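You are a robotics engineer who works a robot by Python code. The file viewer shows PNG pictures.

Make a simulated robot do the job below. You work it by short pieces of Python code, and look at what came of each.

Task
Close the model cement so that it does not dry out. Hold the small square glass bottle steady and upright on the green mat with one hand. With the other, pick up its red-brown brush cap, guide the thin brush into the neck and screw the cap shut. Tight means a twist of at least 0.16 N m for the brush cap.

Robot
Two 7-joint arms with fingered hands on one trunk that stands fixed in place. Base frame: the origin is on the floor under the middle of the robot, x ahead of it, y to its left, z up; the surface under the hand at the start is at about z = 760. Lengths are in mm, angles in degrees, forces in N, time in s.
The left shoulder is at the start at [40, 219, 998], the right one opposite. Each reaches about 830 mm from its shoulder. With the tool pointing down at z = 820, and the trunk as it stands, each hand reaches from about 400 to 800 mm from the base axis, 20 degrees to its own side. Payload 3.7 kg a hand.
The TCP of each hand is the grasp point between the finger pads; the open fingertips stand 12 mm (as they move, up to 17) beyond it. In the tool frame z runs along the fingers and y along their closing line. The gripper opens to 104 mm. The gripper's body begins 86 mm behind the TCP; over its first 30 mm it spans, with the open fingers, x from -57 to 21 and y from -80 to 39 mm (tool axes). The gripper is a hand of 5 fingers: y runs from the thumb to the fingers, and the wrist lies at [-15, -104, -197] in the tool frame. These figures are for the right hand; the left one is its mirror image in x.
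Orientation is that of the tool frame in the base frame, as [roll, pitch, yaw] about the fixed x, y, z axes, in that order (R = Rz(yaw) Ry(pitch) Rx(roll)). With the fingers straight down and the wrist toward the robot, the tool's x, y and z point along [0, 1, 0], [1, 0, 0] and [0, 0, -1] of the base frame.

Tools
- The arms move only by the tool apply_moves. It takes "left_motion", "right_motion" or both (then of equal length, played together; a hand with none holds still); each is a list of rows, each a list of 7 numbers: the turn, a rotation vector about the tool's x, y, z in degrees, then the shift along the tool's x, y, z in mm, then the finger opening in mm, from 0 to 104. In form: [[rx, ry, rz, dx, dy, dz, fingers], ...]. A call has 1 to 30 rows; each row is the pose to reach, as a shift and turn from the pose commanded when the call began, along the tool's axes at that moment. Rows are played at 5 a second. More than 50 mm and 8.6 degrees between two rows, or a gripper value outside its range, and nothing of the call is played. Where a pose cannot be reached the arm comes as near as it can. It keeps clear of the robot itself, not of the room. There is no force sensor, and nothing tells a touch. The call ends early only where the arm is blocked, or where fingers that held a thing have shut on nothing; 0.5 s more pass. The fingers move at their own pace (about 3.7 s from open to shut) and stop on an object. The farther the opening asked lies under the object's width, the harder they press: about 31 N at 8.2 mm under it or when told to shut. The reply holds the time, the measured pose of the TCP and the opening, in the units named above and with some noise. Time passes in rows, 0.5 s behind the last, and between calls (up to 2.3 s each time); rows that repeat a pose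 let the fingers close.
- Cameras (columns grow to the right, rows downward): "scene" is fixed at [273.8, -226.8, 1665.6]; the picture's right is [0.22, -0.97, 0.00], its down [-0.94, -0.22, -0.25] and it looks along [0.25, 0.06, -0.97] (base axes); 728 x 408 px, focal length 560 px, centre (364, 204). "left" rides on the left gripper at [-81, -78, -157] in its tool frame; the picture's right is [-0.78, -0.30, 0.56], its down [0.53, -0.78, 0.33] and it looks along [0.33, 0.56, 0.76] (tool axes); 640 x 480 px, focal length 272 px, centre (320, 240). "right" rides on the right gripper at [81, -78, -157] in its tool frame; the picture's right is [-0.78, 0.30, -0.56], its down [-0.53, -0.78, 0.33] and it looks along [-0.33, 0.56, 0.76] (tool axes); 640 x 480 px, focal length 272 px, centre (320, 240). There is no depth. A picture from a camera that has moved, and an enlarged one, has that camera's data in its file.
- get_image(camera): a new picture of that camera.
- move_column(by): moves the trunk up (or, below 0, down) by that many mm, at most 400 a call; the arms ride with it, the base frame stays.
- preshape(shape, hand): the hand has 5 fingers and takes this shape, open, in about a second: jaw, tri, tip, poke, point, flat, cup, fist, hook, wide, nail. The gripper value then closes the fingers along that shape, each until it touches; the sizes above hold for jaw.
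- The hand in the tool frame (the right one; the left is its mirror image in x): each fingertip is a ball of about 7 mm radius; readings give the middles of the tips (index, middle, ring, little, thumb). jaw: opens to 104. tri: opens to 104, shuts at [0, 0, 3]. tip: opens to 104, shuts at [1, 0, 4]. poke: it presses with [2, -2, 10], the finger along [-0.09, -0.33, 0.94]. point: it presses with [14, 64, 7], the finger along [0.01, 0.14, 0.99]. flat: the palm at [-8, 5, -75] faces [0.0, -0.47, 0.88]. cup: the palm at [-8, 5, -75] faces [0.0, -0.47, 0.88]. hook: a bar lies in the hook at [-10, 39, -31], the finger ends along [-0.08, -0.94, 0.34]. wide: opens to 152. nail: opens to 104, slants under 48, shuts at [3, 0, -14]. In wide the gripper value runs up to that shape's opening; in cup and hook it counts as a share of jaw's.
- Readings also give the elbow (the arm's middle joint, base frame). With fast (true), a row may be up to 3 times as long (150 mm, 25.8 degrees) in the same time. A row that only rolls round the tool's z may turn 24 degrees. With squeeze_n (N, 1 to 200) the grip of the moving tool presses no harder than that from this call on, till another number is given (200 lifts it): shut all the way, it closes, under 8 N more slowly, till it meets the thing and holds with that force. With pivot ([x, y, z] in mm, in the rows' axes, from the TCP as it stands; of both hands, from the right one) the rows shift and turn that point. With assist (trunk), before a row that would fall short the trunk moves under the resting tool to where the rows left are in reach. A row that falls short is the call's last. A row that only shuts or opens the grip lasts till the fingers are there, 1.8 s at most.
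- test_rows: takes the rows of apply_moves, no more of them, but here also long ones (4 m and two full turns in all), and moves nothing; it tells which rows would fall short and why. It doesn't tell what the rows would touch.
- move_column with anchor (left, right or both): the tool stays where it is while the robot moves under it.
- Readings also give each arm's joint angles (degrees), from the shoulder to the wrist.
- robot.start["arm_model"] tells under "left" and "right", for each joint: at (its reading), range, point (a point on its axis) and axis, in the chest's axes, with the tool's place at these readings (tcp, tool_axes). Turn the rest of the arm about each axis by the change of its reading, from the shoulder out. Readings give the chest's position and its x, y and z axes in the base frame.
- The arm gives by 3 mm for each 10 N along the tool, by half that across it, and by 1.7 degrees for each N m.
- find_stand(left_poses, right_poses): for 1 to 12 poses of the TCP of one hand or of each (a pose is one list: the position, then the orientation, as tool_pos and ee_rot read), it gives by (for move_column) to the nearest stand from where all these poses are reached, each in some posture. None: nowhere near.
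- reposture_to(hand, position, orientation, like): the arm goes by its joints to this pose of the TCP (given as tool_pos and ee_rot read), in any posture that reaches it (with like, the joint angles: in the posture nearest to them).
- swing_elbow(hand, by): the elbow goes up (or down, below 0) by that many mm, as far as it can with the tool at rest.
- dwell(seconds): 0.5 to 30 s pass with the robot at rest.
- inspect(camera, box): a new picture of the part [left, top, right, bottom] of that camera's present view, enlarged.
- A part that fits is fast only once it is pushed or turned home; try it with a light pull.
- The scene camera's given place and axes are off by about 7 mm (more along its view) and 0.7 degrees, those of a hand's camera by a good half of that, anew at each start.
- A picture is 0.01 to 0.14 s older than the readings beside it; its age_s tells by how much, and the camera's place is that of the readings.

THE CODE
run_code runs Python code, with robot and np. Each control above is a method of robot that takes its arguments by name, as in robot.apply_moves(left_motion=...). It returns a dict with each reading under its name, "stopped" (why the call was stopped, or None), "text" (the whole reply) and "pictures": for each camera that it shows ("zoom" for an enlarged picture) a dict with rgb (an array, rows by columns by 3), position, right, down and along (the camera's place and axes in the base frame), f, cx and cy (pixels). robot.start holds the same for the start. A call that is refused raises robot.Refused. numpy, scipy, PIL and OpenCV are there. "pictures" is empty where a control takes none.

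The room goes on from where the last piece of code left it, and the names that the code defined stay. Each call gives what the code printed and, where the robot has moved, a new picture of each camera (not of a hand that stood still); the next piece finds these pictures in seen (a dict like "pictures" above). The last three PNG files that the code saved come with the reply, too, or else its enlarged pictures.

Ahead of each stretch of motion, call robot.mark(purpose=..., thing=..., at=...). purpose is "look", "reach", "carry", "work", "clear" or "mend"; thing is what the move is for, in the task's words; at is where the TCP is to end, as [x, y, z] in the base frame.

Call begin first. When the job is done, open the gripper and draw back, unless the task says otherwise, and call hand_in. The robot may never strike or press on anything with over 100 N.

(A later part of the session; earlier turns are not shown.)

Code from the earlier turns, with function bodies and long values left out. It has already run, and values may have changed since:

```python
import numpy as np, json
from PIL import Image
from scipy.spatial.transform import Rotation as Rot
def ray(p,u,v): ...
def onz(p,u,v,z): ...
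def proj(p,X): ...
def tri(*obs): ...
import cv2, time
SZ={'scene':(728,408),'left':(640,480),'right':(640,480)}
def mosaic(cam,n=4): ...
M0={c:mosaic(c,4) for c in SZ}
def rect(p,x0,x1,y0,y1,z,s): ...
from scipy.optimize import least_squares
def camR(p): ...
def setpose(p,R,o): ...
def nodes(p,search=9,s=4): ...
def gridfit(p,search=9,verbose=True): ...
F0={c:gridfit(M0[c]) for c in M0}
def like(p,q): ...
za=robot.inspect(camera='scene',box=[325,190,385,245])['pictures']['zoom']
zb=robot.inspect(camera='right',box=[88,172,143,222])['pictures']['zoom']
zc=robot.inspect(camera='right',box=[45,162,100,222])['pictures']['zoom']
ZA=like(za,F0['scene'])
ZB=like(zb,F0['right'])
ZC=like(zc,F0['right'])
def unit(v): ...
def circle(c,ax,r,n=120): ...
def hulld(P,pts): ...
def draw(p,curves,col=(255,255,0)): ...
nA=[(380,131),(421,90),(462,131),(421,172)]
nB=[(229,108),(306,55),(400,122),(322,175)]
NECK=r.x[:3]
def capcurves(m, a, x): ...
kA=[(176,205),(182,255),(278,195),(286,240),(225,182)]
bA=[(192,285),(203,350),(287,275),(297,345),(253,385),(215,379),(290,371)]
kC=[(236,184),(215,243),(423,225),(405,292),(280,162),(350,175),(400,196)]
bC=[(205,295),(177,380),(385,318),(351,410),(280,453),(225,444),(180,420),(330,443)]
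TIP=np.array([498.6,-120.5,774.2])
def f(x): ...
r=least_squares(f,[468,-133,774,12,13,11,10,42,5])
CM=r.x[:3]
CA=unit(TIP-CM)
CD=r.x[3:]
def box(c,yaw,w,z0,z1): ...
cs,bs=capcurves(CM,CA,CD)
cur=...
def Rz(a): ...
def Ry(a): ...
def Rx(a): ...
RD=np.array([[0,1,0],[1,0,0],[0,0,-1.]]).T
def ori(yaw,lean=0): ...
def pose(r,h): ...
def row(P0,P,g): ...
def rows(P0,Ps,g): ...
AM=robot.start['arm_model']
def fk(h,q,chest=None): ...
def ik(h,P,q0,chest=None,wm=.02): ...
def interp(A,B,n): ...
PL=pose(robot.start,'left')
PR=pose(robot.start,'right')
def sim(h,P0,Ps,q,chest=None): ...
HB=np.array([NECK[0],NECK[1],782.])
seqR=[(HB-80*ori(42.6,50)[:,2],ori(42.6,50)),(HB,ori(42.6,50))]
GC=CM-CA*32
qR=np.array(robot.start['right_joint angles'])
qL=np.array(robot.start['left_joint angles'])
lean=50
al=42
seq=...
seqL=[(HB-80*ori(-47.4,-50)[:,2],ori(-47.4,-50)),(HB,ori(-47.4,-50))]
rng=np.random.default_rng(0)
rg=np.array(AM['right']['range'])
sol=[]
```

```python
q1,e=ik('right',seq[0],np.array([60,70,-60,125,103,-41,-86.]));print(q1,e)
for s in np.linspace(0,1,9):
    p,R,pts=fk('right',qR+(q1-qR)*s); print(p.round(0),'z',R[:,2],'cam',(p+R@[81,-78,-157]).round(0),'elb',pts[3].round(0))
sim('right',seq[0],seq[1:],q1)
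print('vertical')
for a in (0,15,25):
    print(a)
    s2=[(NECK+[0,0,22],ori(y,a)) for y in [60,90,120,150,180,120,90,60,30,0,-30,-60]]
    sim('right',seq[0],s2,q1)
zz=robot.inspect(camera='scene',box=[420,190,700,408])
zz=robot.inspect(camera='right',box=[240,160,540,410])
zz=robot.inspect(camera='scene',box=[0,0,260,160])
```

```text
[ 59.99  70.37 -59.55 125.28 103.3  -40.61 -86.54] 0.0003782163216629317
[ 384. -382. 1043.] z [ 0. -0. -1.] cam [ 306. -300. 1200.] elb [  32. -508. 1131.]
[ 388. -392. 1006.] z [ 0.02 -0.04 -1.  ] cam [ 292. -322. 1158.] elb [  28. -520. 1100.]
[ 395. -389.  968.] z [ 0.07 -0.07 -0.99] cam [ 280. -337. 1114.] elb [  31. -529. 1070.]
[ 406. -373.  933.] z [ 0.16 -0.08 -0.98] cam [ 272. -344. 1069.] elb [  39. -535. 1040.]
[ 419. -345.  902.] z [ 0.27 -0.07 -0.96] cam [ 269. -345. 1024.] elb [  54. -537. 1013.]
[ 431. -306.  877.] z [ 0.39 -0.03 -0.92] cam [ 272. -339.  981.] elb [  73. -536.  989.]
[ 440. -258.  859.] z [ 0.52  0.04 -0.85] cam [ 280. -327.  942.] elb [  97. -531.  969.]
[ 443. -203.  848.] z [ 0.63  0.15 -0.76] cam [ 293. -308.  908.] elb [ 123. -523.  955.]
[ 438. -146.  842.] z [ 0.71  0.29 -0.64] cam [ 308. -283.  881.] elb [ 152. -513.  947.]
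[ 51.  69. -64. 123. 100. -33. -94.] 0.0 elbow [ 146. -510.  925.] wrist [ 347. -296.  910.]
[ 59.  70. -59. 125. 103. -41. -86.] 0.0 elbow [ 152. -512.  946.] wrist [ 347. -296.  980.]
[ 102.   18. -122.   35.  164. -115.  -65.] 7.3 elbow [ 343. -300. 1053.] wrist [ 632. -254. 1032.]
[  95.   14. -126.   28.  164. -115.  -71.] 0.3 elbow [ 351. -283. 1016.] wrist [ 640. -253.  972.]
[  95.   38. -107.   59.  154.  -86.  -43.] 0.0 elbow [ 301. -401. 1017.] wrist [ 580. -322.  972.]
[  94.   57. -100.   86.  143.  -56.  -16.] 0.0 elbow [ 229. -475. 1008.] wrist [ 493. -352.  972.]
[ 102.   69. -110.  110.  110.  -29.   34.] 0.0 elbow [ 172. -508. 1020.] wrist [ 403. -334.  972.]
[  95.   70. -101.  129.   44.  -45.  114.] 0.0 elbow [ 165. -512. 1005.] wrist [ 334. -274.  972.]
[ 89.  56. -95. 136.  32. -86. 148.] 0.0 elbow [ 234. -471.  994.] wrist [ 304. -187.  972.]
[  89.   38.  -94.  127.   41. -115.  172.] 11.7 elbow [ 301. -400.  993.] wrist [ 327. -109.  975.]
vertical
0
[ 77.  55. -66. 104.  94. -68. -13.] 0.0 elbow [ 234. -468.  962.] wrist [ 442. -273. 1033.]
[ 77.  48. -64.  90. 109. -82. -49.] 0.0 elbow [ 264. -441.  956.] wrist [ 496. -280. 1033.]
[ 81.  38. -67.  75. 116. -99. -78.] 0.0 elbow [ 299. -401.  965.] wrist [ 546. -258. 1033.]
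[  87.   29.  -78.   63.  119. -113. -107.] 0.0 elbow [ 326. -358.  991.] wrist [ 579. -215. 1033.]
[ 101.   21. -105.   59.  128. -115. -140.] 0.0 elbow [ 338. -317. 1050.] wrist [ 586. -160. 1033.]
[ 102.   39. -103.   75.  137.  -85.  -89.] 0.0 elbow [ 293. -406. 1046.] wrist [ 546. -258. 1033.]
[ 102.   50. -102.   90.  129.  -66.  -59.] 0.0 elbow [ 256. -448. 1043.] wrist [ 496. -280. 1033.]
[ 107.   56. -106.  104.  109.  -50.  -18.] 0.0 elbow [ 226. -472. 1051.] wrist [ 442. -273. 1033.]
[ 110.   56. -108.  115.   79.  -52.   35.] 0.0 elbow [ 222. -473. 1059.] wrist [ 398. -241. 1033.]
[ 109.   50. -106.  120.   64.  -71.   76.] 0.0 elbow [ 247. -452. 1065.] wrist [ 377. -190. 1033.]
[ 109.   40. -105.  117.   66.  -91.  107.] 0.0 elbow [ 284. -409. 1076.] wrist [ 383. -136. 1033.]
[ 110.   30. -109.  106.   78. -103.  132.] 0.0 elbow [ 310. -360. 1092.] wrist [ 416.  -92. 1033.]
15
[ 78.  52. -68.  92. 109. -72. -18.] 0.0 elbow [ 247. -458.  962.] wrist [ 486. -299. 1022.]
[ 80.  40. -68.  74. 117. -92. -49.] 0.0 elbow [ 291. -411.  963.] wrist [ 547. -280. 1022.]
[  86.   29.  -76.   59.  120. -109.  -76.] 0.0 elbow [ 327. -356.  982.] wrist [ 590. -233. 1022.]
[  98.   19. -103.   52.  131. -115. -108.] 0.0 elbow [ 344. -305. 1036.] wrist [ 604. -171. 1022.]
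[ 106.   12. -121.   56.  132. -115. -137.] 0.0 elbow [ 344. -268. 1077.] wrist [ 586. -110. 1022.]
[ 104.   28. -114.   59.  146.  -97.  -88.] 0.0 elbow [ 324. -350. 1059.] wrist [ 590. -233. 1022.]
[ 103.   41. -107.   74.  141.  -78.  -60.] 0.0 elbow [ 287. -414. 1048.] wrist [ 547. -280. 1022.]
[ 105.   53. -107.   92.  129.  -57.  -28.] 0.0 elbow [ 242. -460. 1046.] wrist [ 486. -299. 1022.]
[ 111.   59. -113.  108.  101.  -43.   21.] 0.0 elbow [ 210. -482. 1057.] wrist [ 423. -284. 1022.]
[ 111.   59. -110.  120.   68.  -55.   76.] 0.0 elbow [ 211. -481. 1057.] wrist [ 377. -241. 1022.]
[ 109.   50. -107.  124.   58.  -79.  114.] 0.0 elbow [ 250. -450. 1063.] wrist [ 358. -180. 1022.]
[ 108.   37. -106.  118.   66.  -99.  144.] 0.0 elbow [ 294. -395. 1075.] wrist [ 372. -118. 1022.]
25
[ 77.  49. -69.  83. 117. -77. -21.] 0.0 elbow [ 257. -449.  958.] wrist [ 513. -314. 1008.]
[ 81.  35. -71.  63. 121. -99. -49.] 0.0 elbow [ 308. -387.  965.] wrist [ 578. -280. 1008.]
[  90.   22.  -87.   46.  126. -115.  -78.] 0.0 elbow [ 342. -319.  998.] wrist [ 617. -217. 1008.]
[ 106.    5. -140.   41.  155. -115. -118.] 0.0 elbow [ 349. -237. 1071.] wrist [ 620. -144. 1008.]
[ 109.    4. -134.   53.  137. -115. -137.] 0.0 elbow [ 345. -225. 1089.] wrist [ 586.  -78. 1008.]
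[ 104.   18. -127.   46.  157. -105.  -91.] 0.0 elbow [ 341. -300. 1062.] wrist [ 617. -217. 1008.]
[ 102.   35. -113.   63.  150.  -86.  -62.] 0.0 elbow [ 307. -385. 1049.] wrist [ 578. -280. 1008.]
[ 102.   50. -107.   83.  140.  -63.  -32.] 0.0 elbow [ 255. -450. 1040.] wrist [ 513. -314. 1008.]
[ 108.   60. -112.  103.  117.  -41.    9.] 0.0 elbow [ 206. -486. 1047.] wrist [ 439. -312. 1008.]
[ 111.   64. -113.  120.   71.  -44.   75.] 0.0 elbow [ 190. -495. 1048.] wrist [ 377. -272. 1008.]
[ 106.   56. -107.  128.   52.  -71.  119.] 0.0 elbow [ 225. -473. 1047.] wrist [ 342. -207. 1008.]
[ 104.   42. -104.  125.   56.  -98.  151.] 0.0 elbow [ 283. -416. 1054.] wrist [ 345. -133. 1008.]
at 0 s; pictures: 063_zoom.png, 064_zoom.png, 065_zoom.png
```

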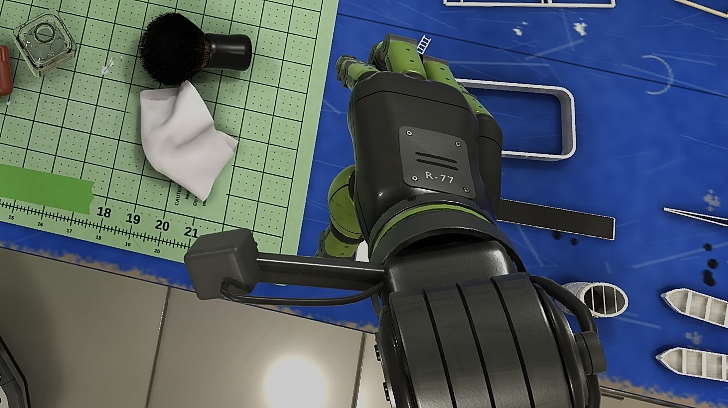

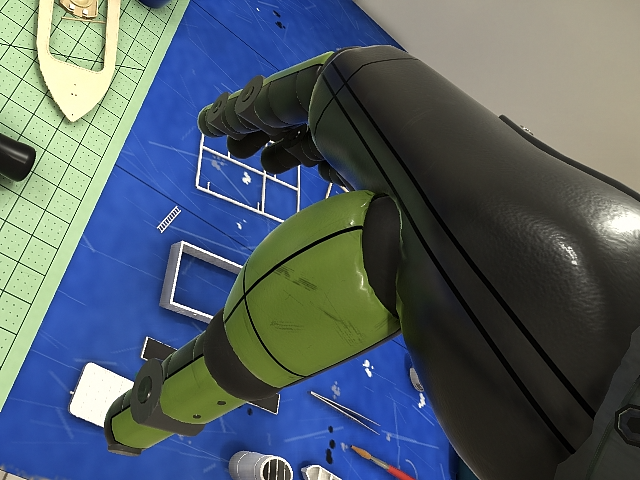

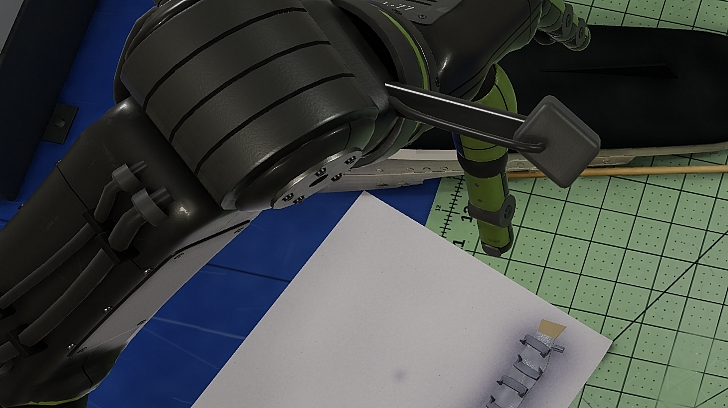

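```python
def pl(P): return [float(v) for v in P[0]],[float(v) for v in Rot.from_matrix(P[1]).as_euler('xyz',degrees=True)]
RG=ori(112.4,-50)
PRE=(GC-35*RG[:,2]+[0,0,65],RG)
robot.mark(purpose='reach',thing='red-brown brush cap',at=[float(v) for v in GC])
r=robot.preshape(shape='tip',hand='right');print(r['text'])
q1,e=ik('right',PRE,np.array([66,70,-66,125,103,-41,-86.]));print(q1,e)
r=robot.reposture_to(hand='right',position=pl(PRE)[0],orientation=pl(PRE)[1],like=[float(v) for v in q1]);print(r['text']);print(pl(PRE))
```

```text
time: 0.9
left_tool_pos: [586.8, 53.1, 1018.4]
left_ee_rot: [-179.9, -0.1, 90.1]
left_finger_gap: 103.4
left_shape: jaw
left_fingertips: [[-5.8, 57.4, 2.4], [11.5, 59.3, 4.2], [28.8, 59.8, -0.1], [43.2, 57.0, -19.4], [0.5, -58.6, 1.5]]
left_joint angles: [95.9, 11.1, -53.8, 72.4, 50.7, -104.7, 46.0]
left_elbow: [355.4, 262.5, 1040.6]
right_tool_pos: [385.0, -382.4, 1040.0]
right_ee_rot: [-179.9, -0.1, 90.0]
right_finger_gap: 103.3
right_shape: tip
right_fingertips: [[0.3, 58.5, 3.1], [-9.4, -4.0, -41.9], [-25.1, -8.1, -49.7], [-36.1, -9.0, -55.8], [0.0, -59.1, 2.1]]
right_joint angles: [11.8, 113.0, 19.9, 109.9, 107.6, -76.7, 26.8]
right_elbow: [31.9, -507.9, 1128.3]
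trunk travel left (down, up): [-234.0, 237.0]
chest position: [1.1, -2.1, 997.6]
chest axes: [[1.0, 0.0, -0.001], [0.0, 1.0, 0.0017], [0.001, -0.0017, 1.0]]
[ 65.93  76.54 -63.72 129.98 108.11 -39.15 -87.05] 0.002208427119303548
time: 4.4
left_tool_pos: [586.9, 52.9, 1018.3]
left_ee_rot: [-179.9, -0.1, 90.1]
left_finger_gap: 103.4
left_shape: jaw
left_fingertips: [[-5.8, 57.4, 2.4], [11.5, 59.3, 4.2], [28.8, 59.8, -0.1], [43.2, 57.0, -19.4], [0.5, -58.6, 1.5]]
left_joint angles: [95.8, 10.9, -53.5, 72.4, 50.5, -104.9, 46.0]
left_elbow: [353.6, 263.0, 1043.2]
right_tool_pos: [411.6, -157.0, 859.1]
right_ee_rot: [179.4, 50.0, -158.0]
right_finger_gap: 104.0
right_shape: tip
right_fingertips: [[0.3, 57.8, 1.3], [-8.1, -3.5, -47.6], [-25.5, -6.9, -54.8], [-36.7, -8.1, -61.8], [0.2, -59.5, 2.1]]
right_joint angles: [63.2, 76.3, -60.0, 130.1, 107.7, -40.3, -86.3]
right_elbow: [125.3, -522.7, 966.3]
trunk travel left (down, up): [-234.0, 237.0]
chest position: [1.5, -1.8, 997.4]
chest axes: [[1.0, 0.0, -0.0014], [0.0, 1.0, 0.0014], [0.0014, -0.0014, 1.0]]
([413.0040072897726, -155.83000140706628, 859.5758366594578], [-180.0, 49.99999999999999, -157.60000000000002])
at 4 s; pictures: scene, right
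```

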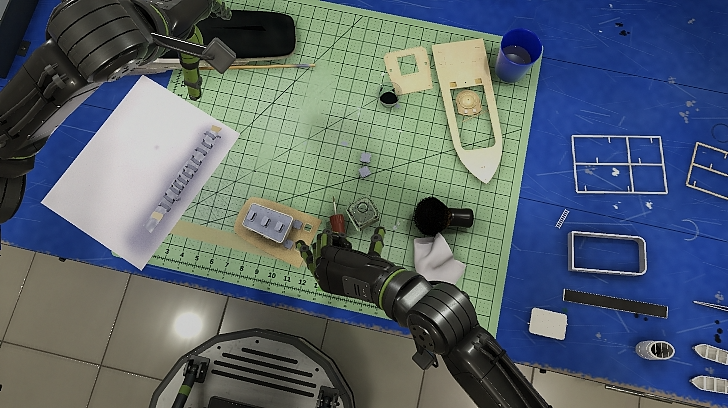

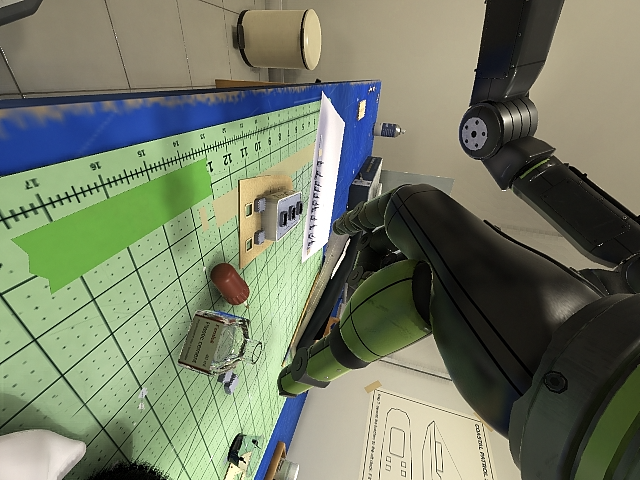

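```python
def T4(R,o): T=np.eye(4);T[:3,:3]=R;T[:3,3]=o;return T
def Tc(p): return T4(camR(p),p['position'])
def Tx(x): return T4(Rot.from_rotvec(x[:3],degrees=True).as_matrix(),x[3:6])
def Tv(T): return np.r_[Rot.from_matrix(T[:3,:3]).as_rotvec(degrees=True),T[:3,3]]
inv=np.linalg.inv
MO={c:inv(Tc(M0[c]))@Tc(F0[c]) for c in M0}
W={c:np.eye(4) for c in M0}    # mat-frame <- base (per arm)
def corr(p,c): T=W[c]@Tc(p)@MO[c]; return setpose(p,T[:3,:3],T[:3,3])
OBS={'left':[(Tc(M0['left']),Tc(F0['left']))],'right':[(Tc(M0['right']),Tc(F0['right']))]}
def view(c,n=4,search=7,add=True):
    m=mosaic(c,n); f=gridfit(corr(m,c),search); f['nom']=Tc(m)
    if add and c in OBS: OBS[c].append((Tc(m),Tc(f)))
    return f
V1=view('right')
def crop(p,b,s=1):
    q=dict(p);q['rgb']=cv2.resize(p['rgb'][b[1]:b[3],b[0]:b[2]],None,fx=s,fy=s,interpolation=cv2.INTER_CUBIC);q['f']=p['f']*s;q['cx']=(p['cx']-b[0])*s;q['cy']=(p['cy']-b[1])*s;return q
def handeye():
    C=T4(np.eye(3),[470,-165,790])
    def un(x): return C@Tx(x[:6])@inv(C),{'right':Tx(x[6:12]),'left':Tx(x[12:18])}
    def f(x):
        Wm,M=un(x);res=[x[:6]/[.08,.08,.3,5,5,5],x[6:]/([.3]*3+[2.5]*3+[.3]*3+[2.5]*3)]
        for c in OBS:
            for Tn,Tf in OBS[c]: res.append(Tv(inv(Tf)@Wm@Tn@M[c])/([.07]*3+[.35]*3))
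        return np.concatenate(res)
    r=least_squares(f,np.zeros(18));Wm,M=un(r.x);sd=np.sqrt(np.diag(inv(r.jac.T@r.jac)))
    print('W',r.x[:6],'+-',sd[:6],'\nR',r.x[6:12],'\nL',r.x[12:]);print(r.fun[18:].reshape(-1,6))
    for c in M: MO[c]=M[c];W[c]=Wm
handeye()
c1=crop(V1,[660,1000,1140,1560],2)
Image.fromarray(c1['rgb']).save('a.png')
Image.fromarray(draw(c1,cs+bs[:2]+bs[-1:]+box(NECK,42.6,42.5,762,795)+[circle(NECK,[0,0,1],8.9),circle(NECK-[0,0,11],[0,0,1],8.9)])).save('b.png')
```

```text
136 nodes; med res 0.05 dpos [ 2.65 -1.16  0.84] drot [-0.    0.08 -0.01]
W [-0.02  0.    0.05  1.42  0.36  0.42] +- [0.05 0.06 0.12 0.61 0.81 1.47] 
R [ 0.18  0.26  0.45 -3.84  1.89  2.25] 
L [-0.03 -0.13 -0.01  0.91  0.52 -4.44]
[[ 0.02  0.1   0.01 -0.05 -0.03  0.25]
 [-0.18 -0.37  0.09  0.58  0.13 -0.43]
 [ 0.04  0.16 -0.44 -0.36 -0.23  0.31]]
at 4 s; pictures: a.png, b.png
```

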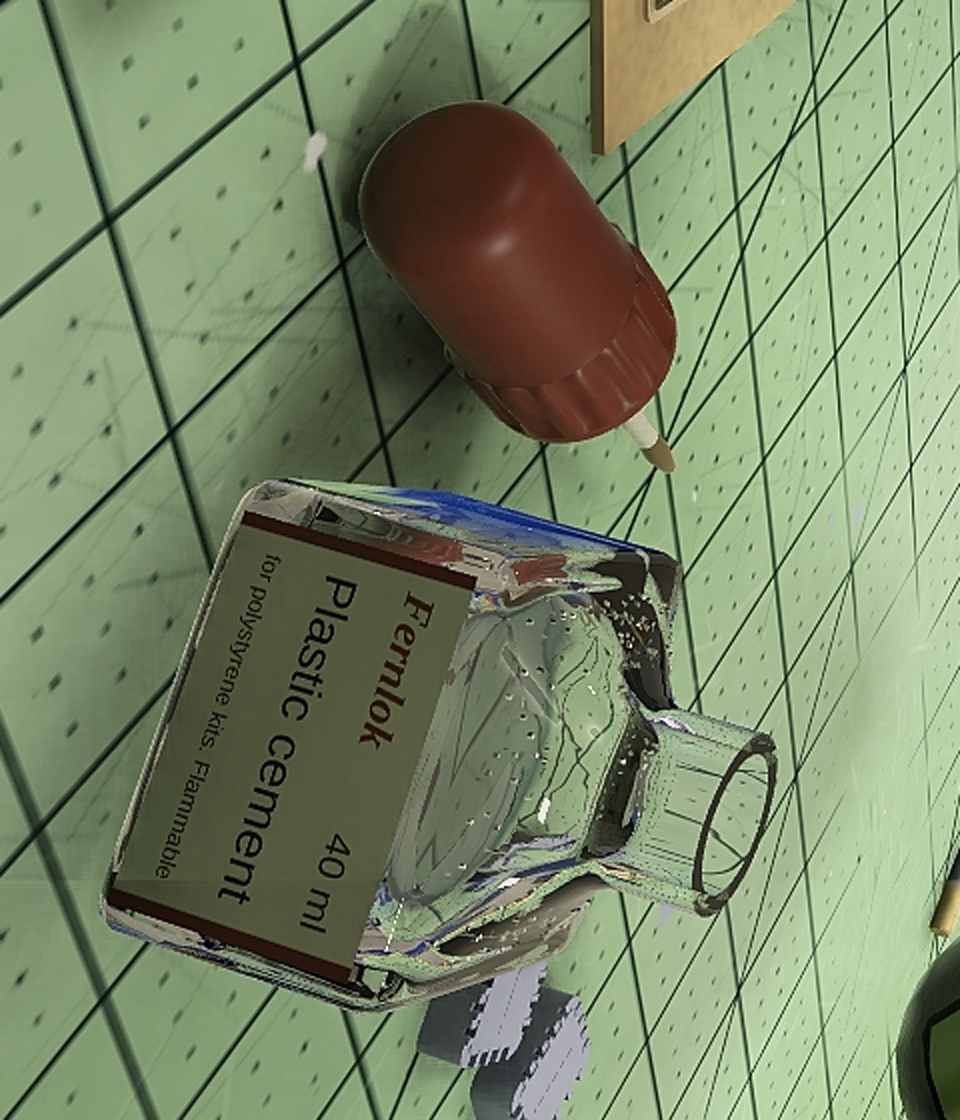

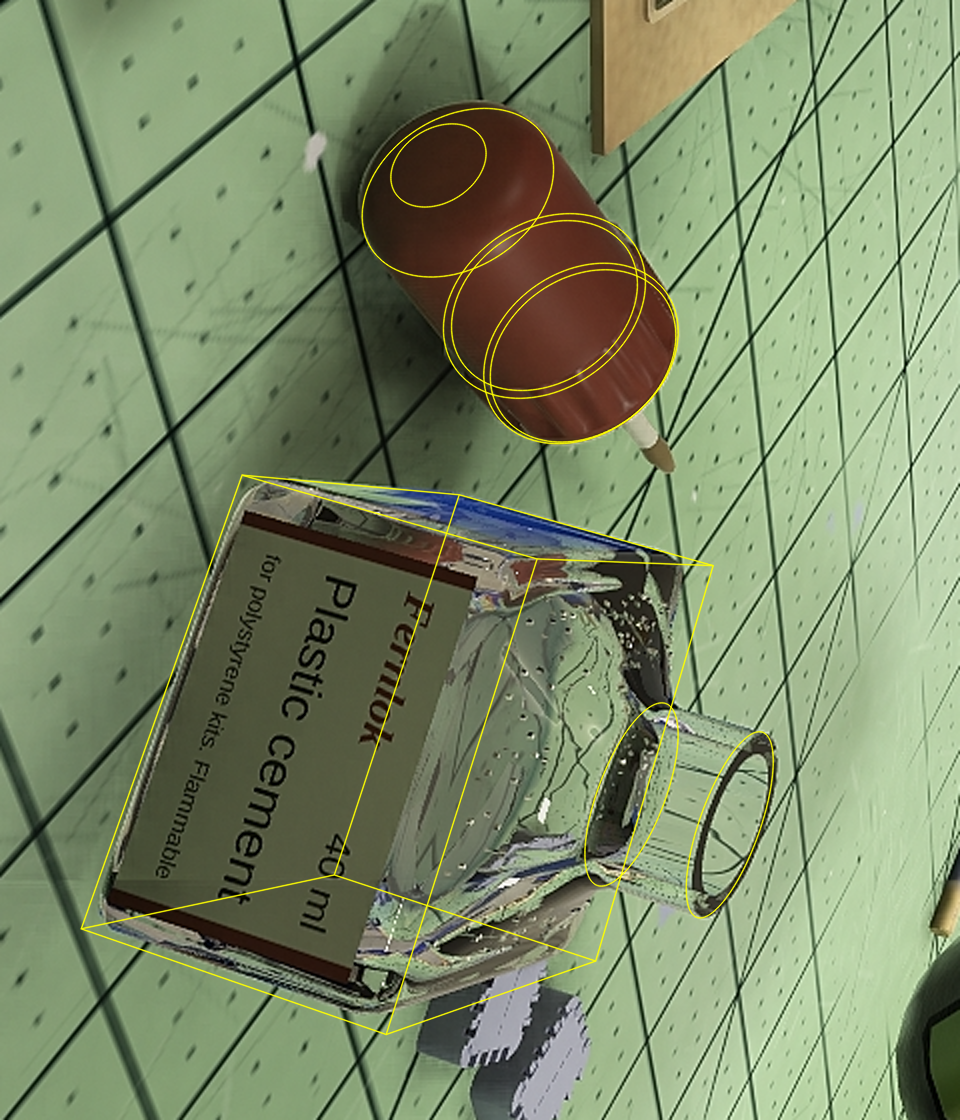

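```python
def tomat(P): T=W['right']@T4(P[1],P[0]); return T[:3,3],T[:3,:3]
def tobase(P): T=inv(W['right'])@T4(P[1],P[0]); return T[:3,3],T[:3,:3]
def tips(r,h):
    p,R=tomat(pose(r,h)); return np.array(r[h+'_fingertips'])@R.T+p
def balls(p,Ts,rad=7): return [circle(t,t-p['position'],rad) for t in Ts]
def zoomat(cam,X,half,fit=None):
    base=F0['scene'] if cam=='scene' else fit
    n=base['rgb'].shape[1]/SZ[cam][0]; u,v=proj(base,X)/n; asp=SZ[cam][0]/SZ[cam][1]
    b=[int(max(0,u-half*asp)),int(max(0,v-half)),int(min(SZ[cam][0],u+half*asp)),int(min(SZ[cam][1],v+half))]
    return like(robot.inspect(camera=cam,box=b)['pictures']['zoom'],base)
T=tips(r,'right');print(T)
a=zoomat('scene',(T[0]+T[4])/2,36);Image.fromarray(draw(a,balls(a,T[[0,4]]))).save('a.png')
b=crop(V1,[1060,760,1660,1640],1.5);Image.fromarray(draw(b,balls(b,T[[0,4]]))).save('b.png')
```

```text
[[ 391.62 -102.96  858.82]
 [ 385.57 -172.08  896.3 ]
 [ 392.16 -173.16  914.23]
 [ 394.35 -173.64  927.3 ]
 [ 437.16 -211.05  857.63]]
at 4 s; pictures: a.png, b.png
```

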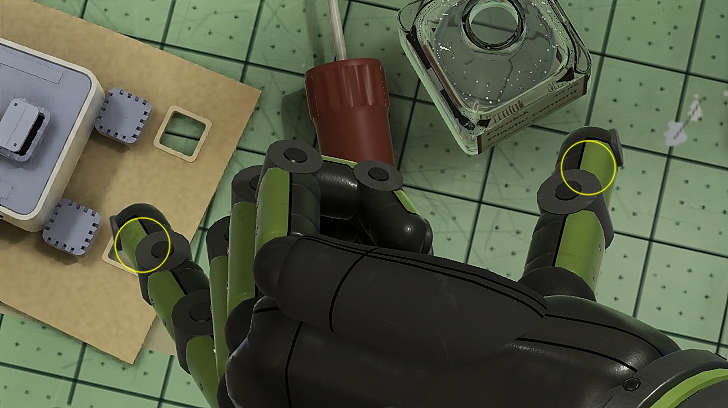

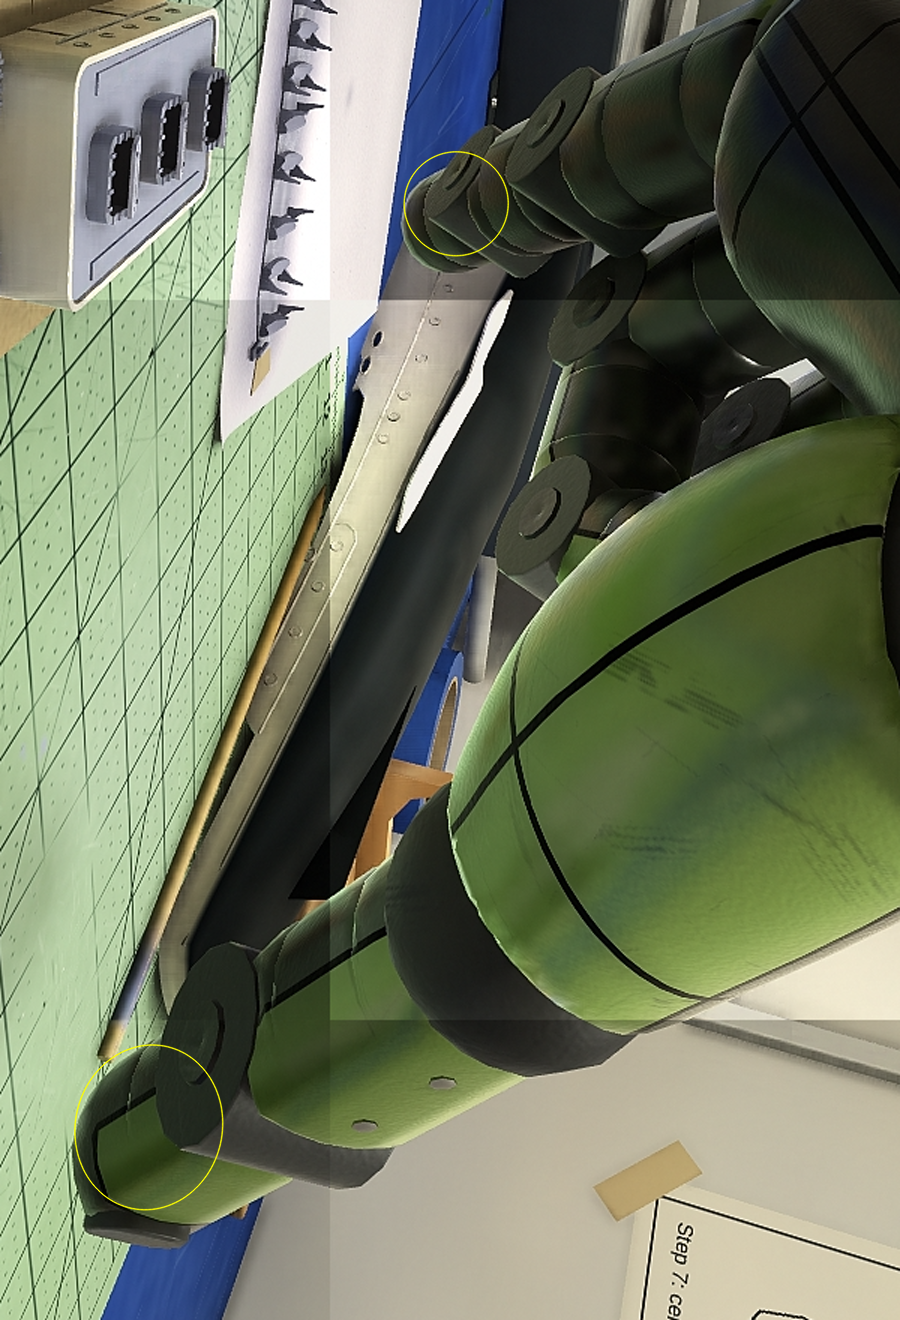

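```python
def ease(n):
    s=np.arange(1,n+1)/n; return .35*s+.65*(3*s**2-2*s**3)
def between(A,B,s):
    rv=Rot.from_matrix(A[1].T@B[1]).as_rotvec(); return (A[0]+(B[0]-A[0])*s,A[1]@Rot.from_rotvec(rv*s).as_matrix())
def line(A,B,n): return [between(A,B,s) for s in ease(n)]
CMD={'right':PRE,'left':pose(r,'left')}
def show(r,hs=('left','right')):
    print('t',r['time'],'stopped',r['stopped'])
    for h in hs:
        p,R=pose(r,h)
        print(h,p,'err',p-CMD[h][0],'rot err',Rot.from_matrix(R@CMD[h][1].T).as_rotvec(degrees=True),'gap',r[h+'_finger_gap'],'\n  tips',r[h+'_fingertips'],'\n  q',r[h+'_joint angles'],'elbow',r[h+'_elbow'])
def go(test=False,**k):
    a={};ends={}
    for h in ('left','right'):
        if h in k:
            Ps,g=k.pop(h);a[h+'_motion']=rows(CMD[h],Ps,g);ends[h]=Ps[-1]
    if test: t=robot.test_rows(**a)['text'];print(t);return t
    r=robot.apply_moves(**a,**k);CMD.update(ends);show(r)
    if r['stopped']: print(r['text'])
    return r
GRASP=tobase((GC-3.5*RG[:,2]+[0,0,.4],RG))
NEAR=(GRASP[0]-14*RG[:,2]+[0,0,14],GRASP[1])
RH=ori(-47.4,-50)
LPRE=tobase((HB-120*RH[:,2]+[0,0,15],RH))
robot.mark(purpose='reach',thing='red-brown brush cap (right hand), glass bottle (left hand)',at=[float(v) for v in GRASP[0]])
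r=robot.preshape(shape='tri',hand='left')
n=15
r=go(right=(line(CMD['right'],NEAR,n),29),left=(line(CMD['left'],LPRE,n),64))
```

```text
t 9.3 stopped None
left [ 547.6 -114.6  875.8] err [ 0.17 -0.96  2.06] rot err [-0.02  0.    0.05] gap 63.6 
  tips [[-8.9, 38.5, 4.0], [8.8, 39.4, 4.0], [24.8, -6.6, -56.0], [36.5, -9.4, -62.3], [-1.1, -38.7, 3.4]] 
  q [70.1, -1.1, -36.3, 48.8, 87.4, -79.7, 4.6] elbow [341.1, 200.1, 904.1]
right [ 424.  -150.5  798. ] err [0.   0.54 0.68] rot err [0.22 0.1  0.06] gap 28.9 
  tips [[-0.5, 21.3, 3.8], [-8.1, -3.5, -47.6], [-25.5, -6.9, -54.8], [-35.7, -7.5, -61.8], [0.2, -22.4, 2.7]] 
  q [55.4, 73.4, -64.3, 126.9, 102.3, -33.7, -91.9] elbow [132.3, -516.2, 941.6]
at 9 s; pictures: scene, right, left
```

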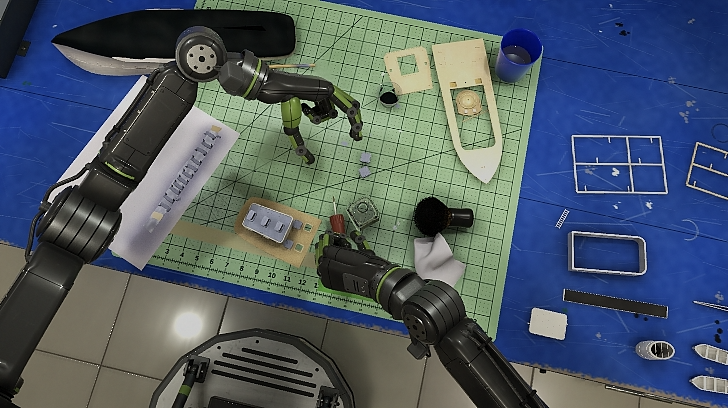

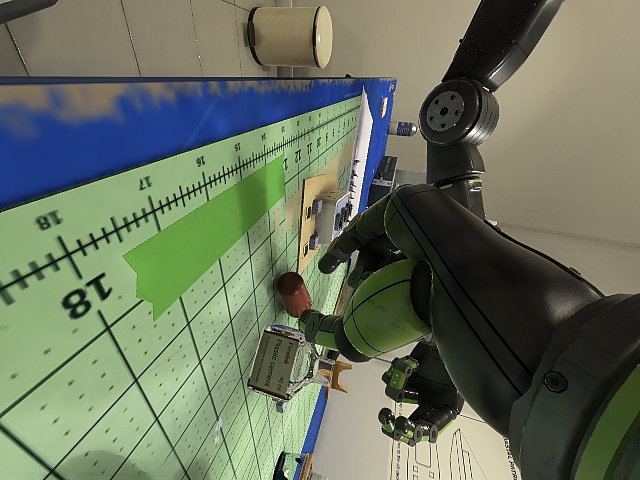

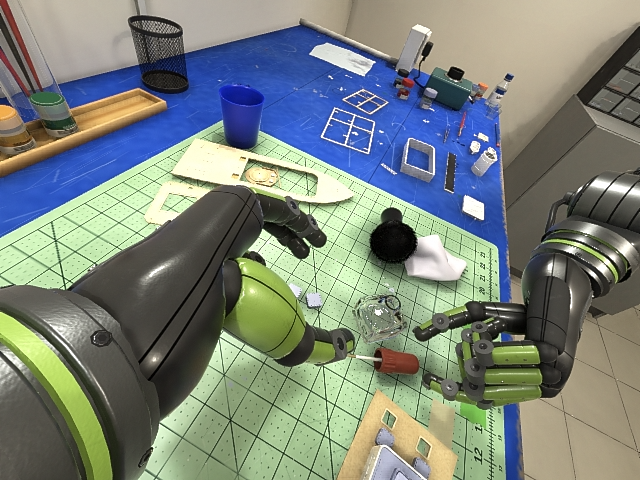

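```python
V2=view('right');VL2=view('left');handeye()
r2=r
T=tips(r,'right');print(T)
a=zoomat('scene',(T[0]+T[4])/2,36);Image.fromarray(draw(a,balls(a,T[[0,4]]))).save('a.png');A2=a
b=crop(VL2,[1400,1000,2400,1700],1.3);Image.fromarray(draw(b,balls(b,T[[0,4]]))).save('b.png');B2=b
c=crop(V2,[960,800,1900,1850],1);Image.fromarray(draw(c,balls(c,T[[0,4]])+balls(c,tips(r,'left')[[0,1,4]]))).save('c.png');C2=c
```

```text
69 nodes; med res 0.08 dpos [ 1.49 -1.38 -0.34] drot [ 0.05 -0.05 -0.03]
98 nodes; med res 0.04 dpos [ 1.76  1.37 -1.81] drot [-0.07  0.09 -0.09]
W [-0.01  0.02 -0.08  2.56  0.13 -0.74] +- [0.04 0.04 0.07 0.32 0.39 0.51] 
R [ 0.27  0.29  0.38 -3.28  2.34  1.13] 
L [-0.03 -0.13 -0.11  0.16  1.8  -5.58]
[[ 0.77  0.79  0.25 -0.84  0.53  1.61]
 [-0.75 -0.7  -0.16  0.84 -0.63 -1.29]
 [-0.09  0.34  0.51  1.13  0.25  0.37]
 [-0.37  0.24 -0.68 -1.78  2.38 -0.45]
 [ 0.24 -0.81 -0.13  0.83 -2.76  0.01]]
[[ 421.48 -129.37  795.31]
 [ 399.08 -165.57  834.07]
 [ 405.65 -166.63  852.01]
 [ 407.01 -166.78  864.32]
 [ 436.89 -170.28  795.28]]
at 9 s; pictures: a.png, b.png, c.png
```

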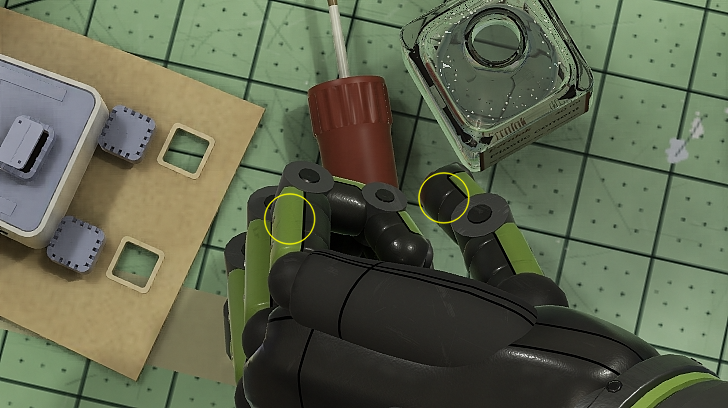

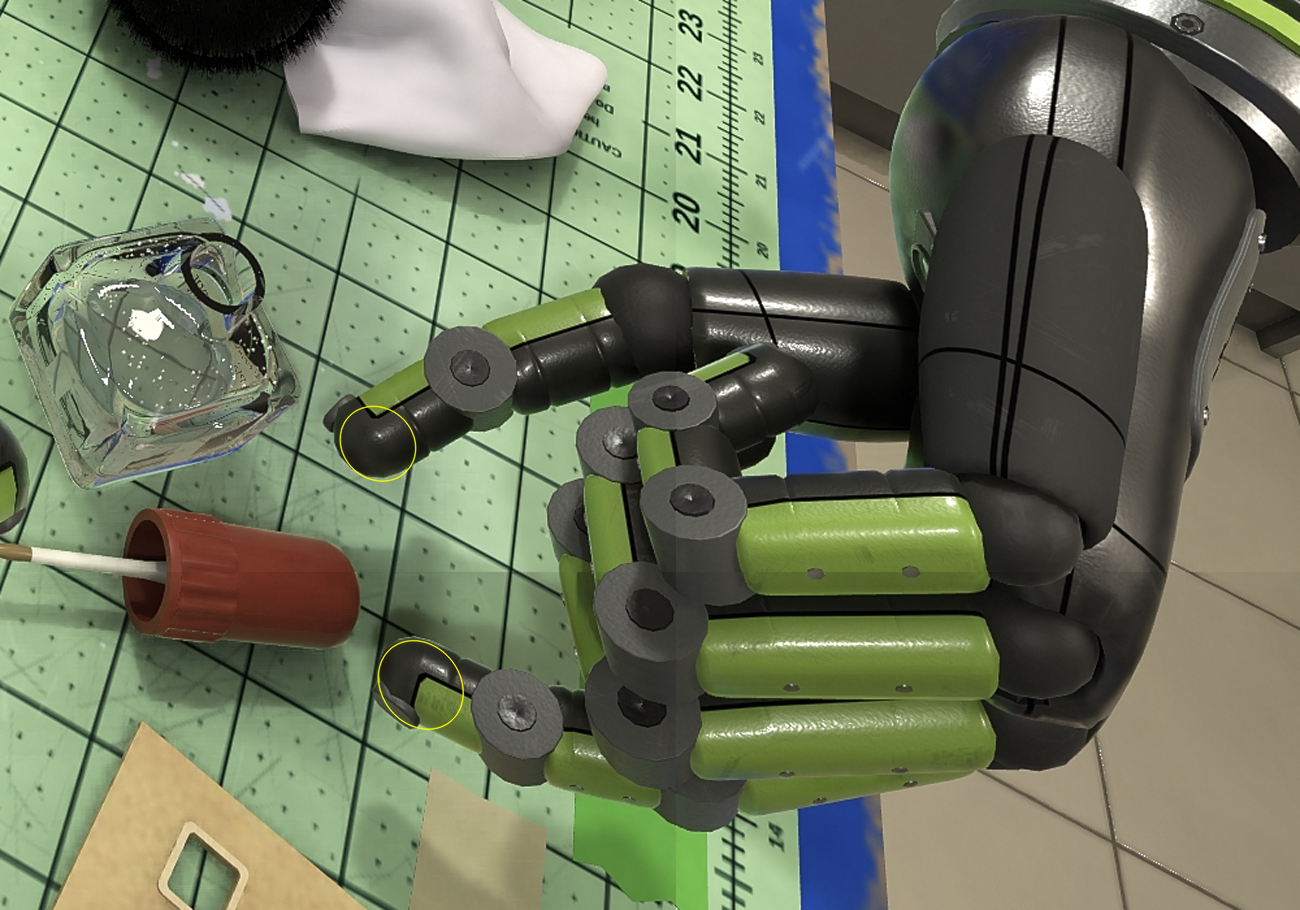

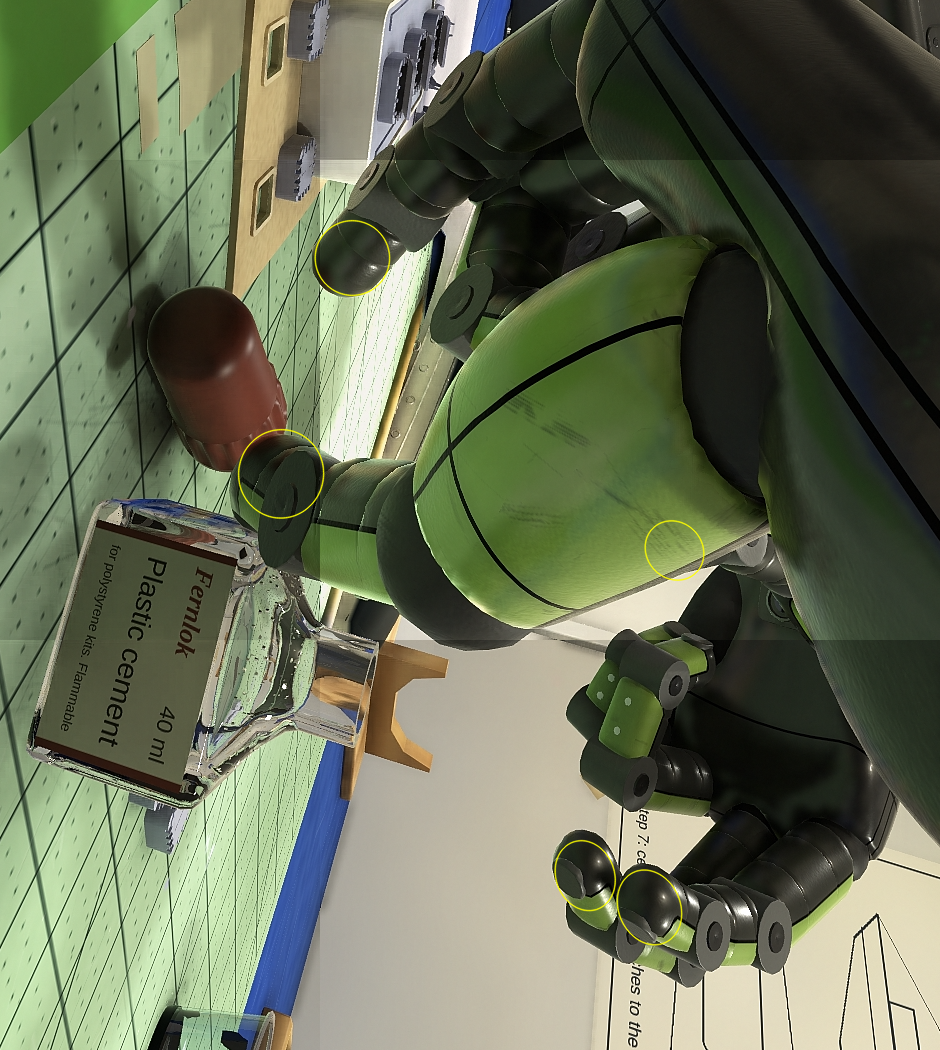

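```python
pt,Rt=tomat(pose(r2,'right'))
for n,a,b in [('lPIP',(312,176),(690,499)),('lDIP',(385,196),(671,398)),('tIP',(476,214),(467,368)),('lMCP',(290,280),(1025,530))]:
    X,e=tri((A2,*a),(B2,*b));print(n,Rt.T@(X-pt),e)
GRASP=tobase((GC-3.5*RG[:,2]+1.0*RG[:,1]+[0,0,0.0],RG))
robot.mark(purpose='reach',thing='red-brown brush cap',at=[float(v) for v in GRASP[0]])
r=go(right=(line(CMD['right'],GRASP,6),25.8))
T=tips(r,'right')
for t in T[[0,4]]:
    d=t-CM; print('along',d@CA,'side',d@RG[:,1],'up',d@np.cross(CA,RG[:,1]))
b=zoomat('left',GC,45,VL2);Image.fromarray(draw(b,balls(b,T[[0,4]]))).save('b.png')
```

```text
lPIP [-52.05  11.44 -44.52] [0.2, 0.2]
lDIP [-43.82  -6.55 -47.23] [0.0, 0.0]
tIP [ -8.99 -30.54 -17.58] [0.5, 0.5]
lMCP [-50.38  19.85 -82.28] [0.2, 0.2]
t 10.9 stopped None
left [ 547.6 -114.6  875.9] err [ 0.17 -0.96  2.16] rot err [-0.02  0.    0.05] gap 63.6 
  tips [[-8.9, 38.5, 4.0], [8.8, 39.4, 4.0], [24.8, -6.6, -56.0], [36.5, -9.4, -62.3], [-1.1, -38.7, 3.4]] 
  q [70.1, -1.1, -36.3, 48.8, 87.4, -79.7, 4.6] elbow [341.1, 200.1, 904.1]
right [ 432.2 -146.3  774.2] err [-0.15 -0.41 -0.86] rot err [0.25 0.24 0.01] gap 24.0 
  tips [[0.0, 19.2, 4.9], [-8.1, -3.5, -47.6], [-25.5, -6.9, -54.8], [-35.7, -7.5, -61.8], [-0.1, -19.9, 2.5]] 
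  q [53.3, 70.7, -65.6, 124.4, 100.2, -32.0, -93.3] elbow [144.0, -512.2, 930.4]
along -31.270500311653116 side 19.87367053531449 up -1.682722372048922
along -33.01820120973058 side -19.23504876686685 up -0.22373821844080505
at 11 s; pictures: scene, right, b.png
```

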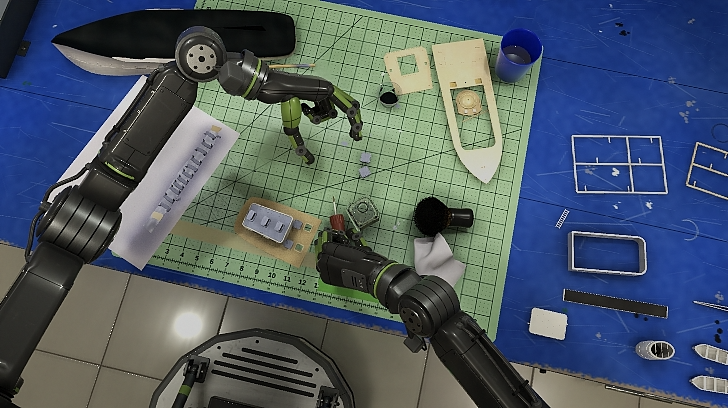

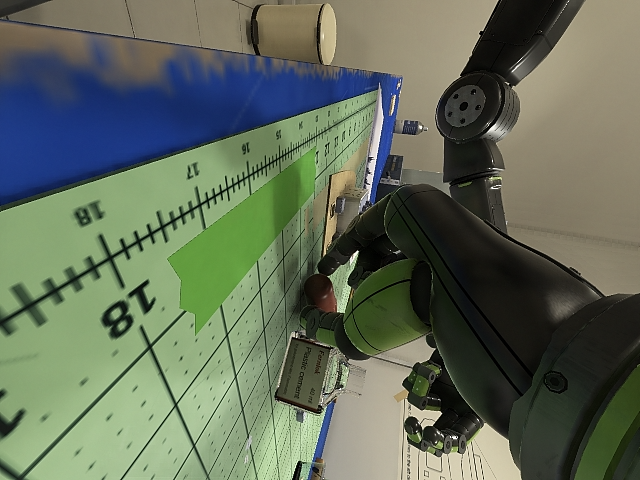

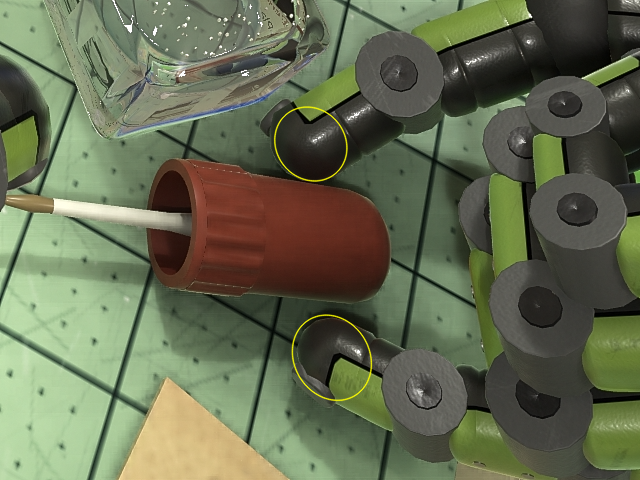

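```python
G2=(GRASP[0]+[0,0,.8],GRASP[1])
r=go(right=([G2]*2,0),squeeze_n=15)
T=tips(r,'right')
for t in T[[0,4]]:
    d=t-CM; print('along',d@CA,'side',d@RG[:,1],'up',d@np.cross(CA,RG[:,1]))
b=zoomat('left',GC,45,VL2);Image.fromarray(draw(b,balls(b,T[[0,4]])+cs[:1]+bs[1:2])).save('b.png')
```

```text
t 12.2 stopped None
left [ 547.7 -114.6  875.9] err [ 0.27 -0.96  2.16] rot err [-0.02  0.    0.05] gap 63.6 
  tips [[-8.9, 38.5, 4.0], [8.8, 39.4, 4.0], [24.8, -6.6, -56.0], [36.5, -9.4, -62.3], [-1.1, -38.7, 3.4]] 
  q [70.1, -1.1, -36.3, 48.8, 87.4, -79.7, 4.6] elbow [341.1, 200.1, 904.1]
right [ 433.8 -147.2  775.4] err [ 1.45 -1.31 -0.46] rot err [ 0.23  0.12 -0.07] gap 14.6 
  tips [[2.5, 13.9, 3.8], [-9.2, -4.1, -54.3], [-23.8, -8.3, -62.2], [-35.9, -6.9, -67.7], [-0.2, -14.5, 2.4]] 
  q [53.4, 70.7, -65.6, 124.3, 100.2, -32.1, -93.3] elbow [144.0, -512.2, 930.4]
along -32.566731453572565 side 13.130322322823408 up -1.687752169882708
along -31.86571592987011 side -15.283532849138219 up 1.130598656736227
at 12 s; pictures: scene, right, b.png
```

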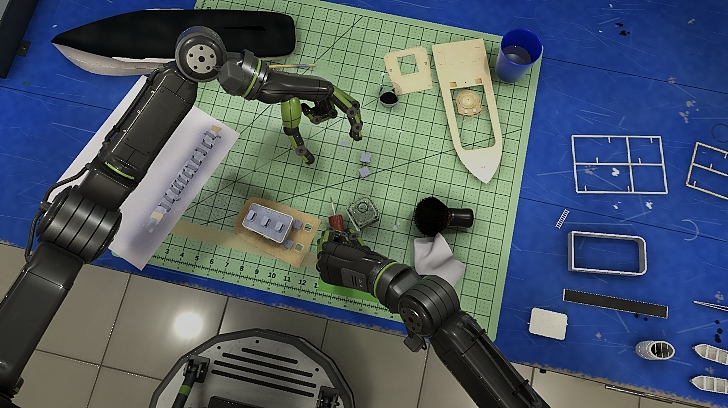

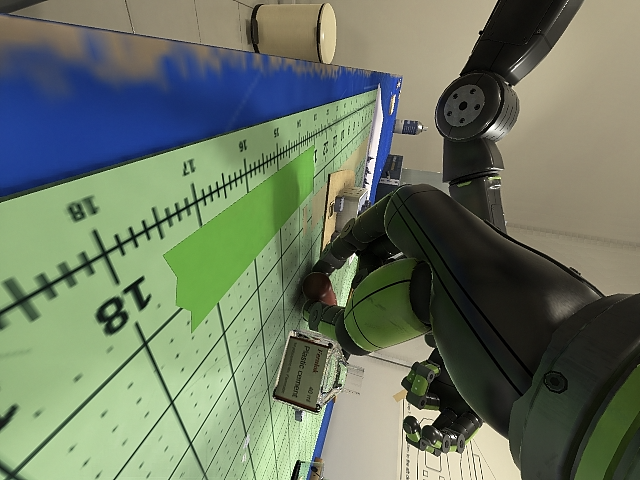

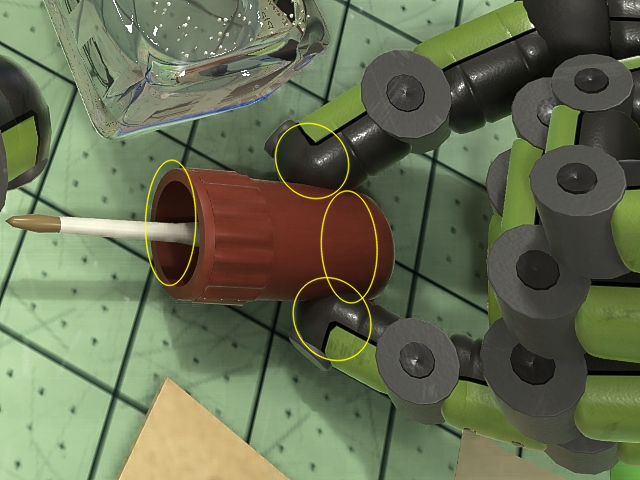

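```python
r3=r
a=zoomat('scene',CM,30);A3=a;Image.fromarray(a['rgb']).save('a.png')
b=zoomat('left',CM-CA*6,36,VL2);B3=b;Image.fromarray(b['rgb']).save('b.png')
```

```text
at 12 s; pictures: a.png, b.png
```

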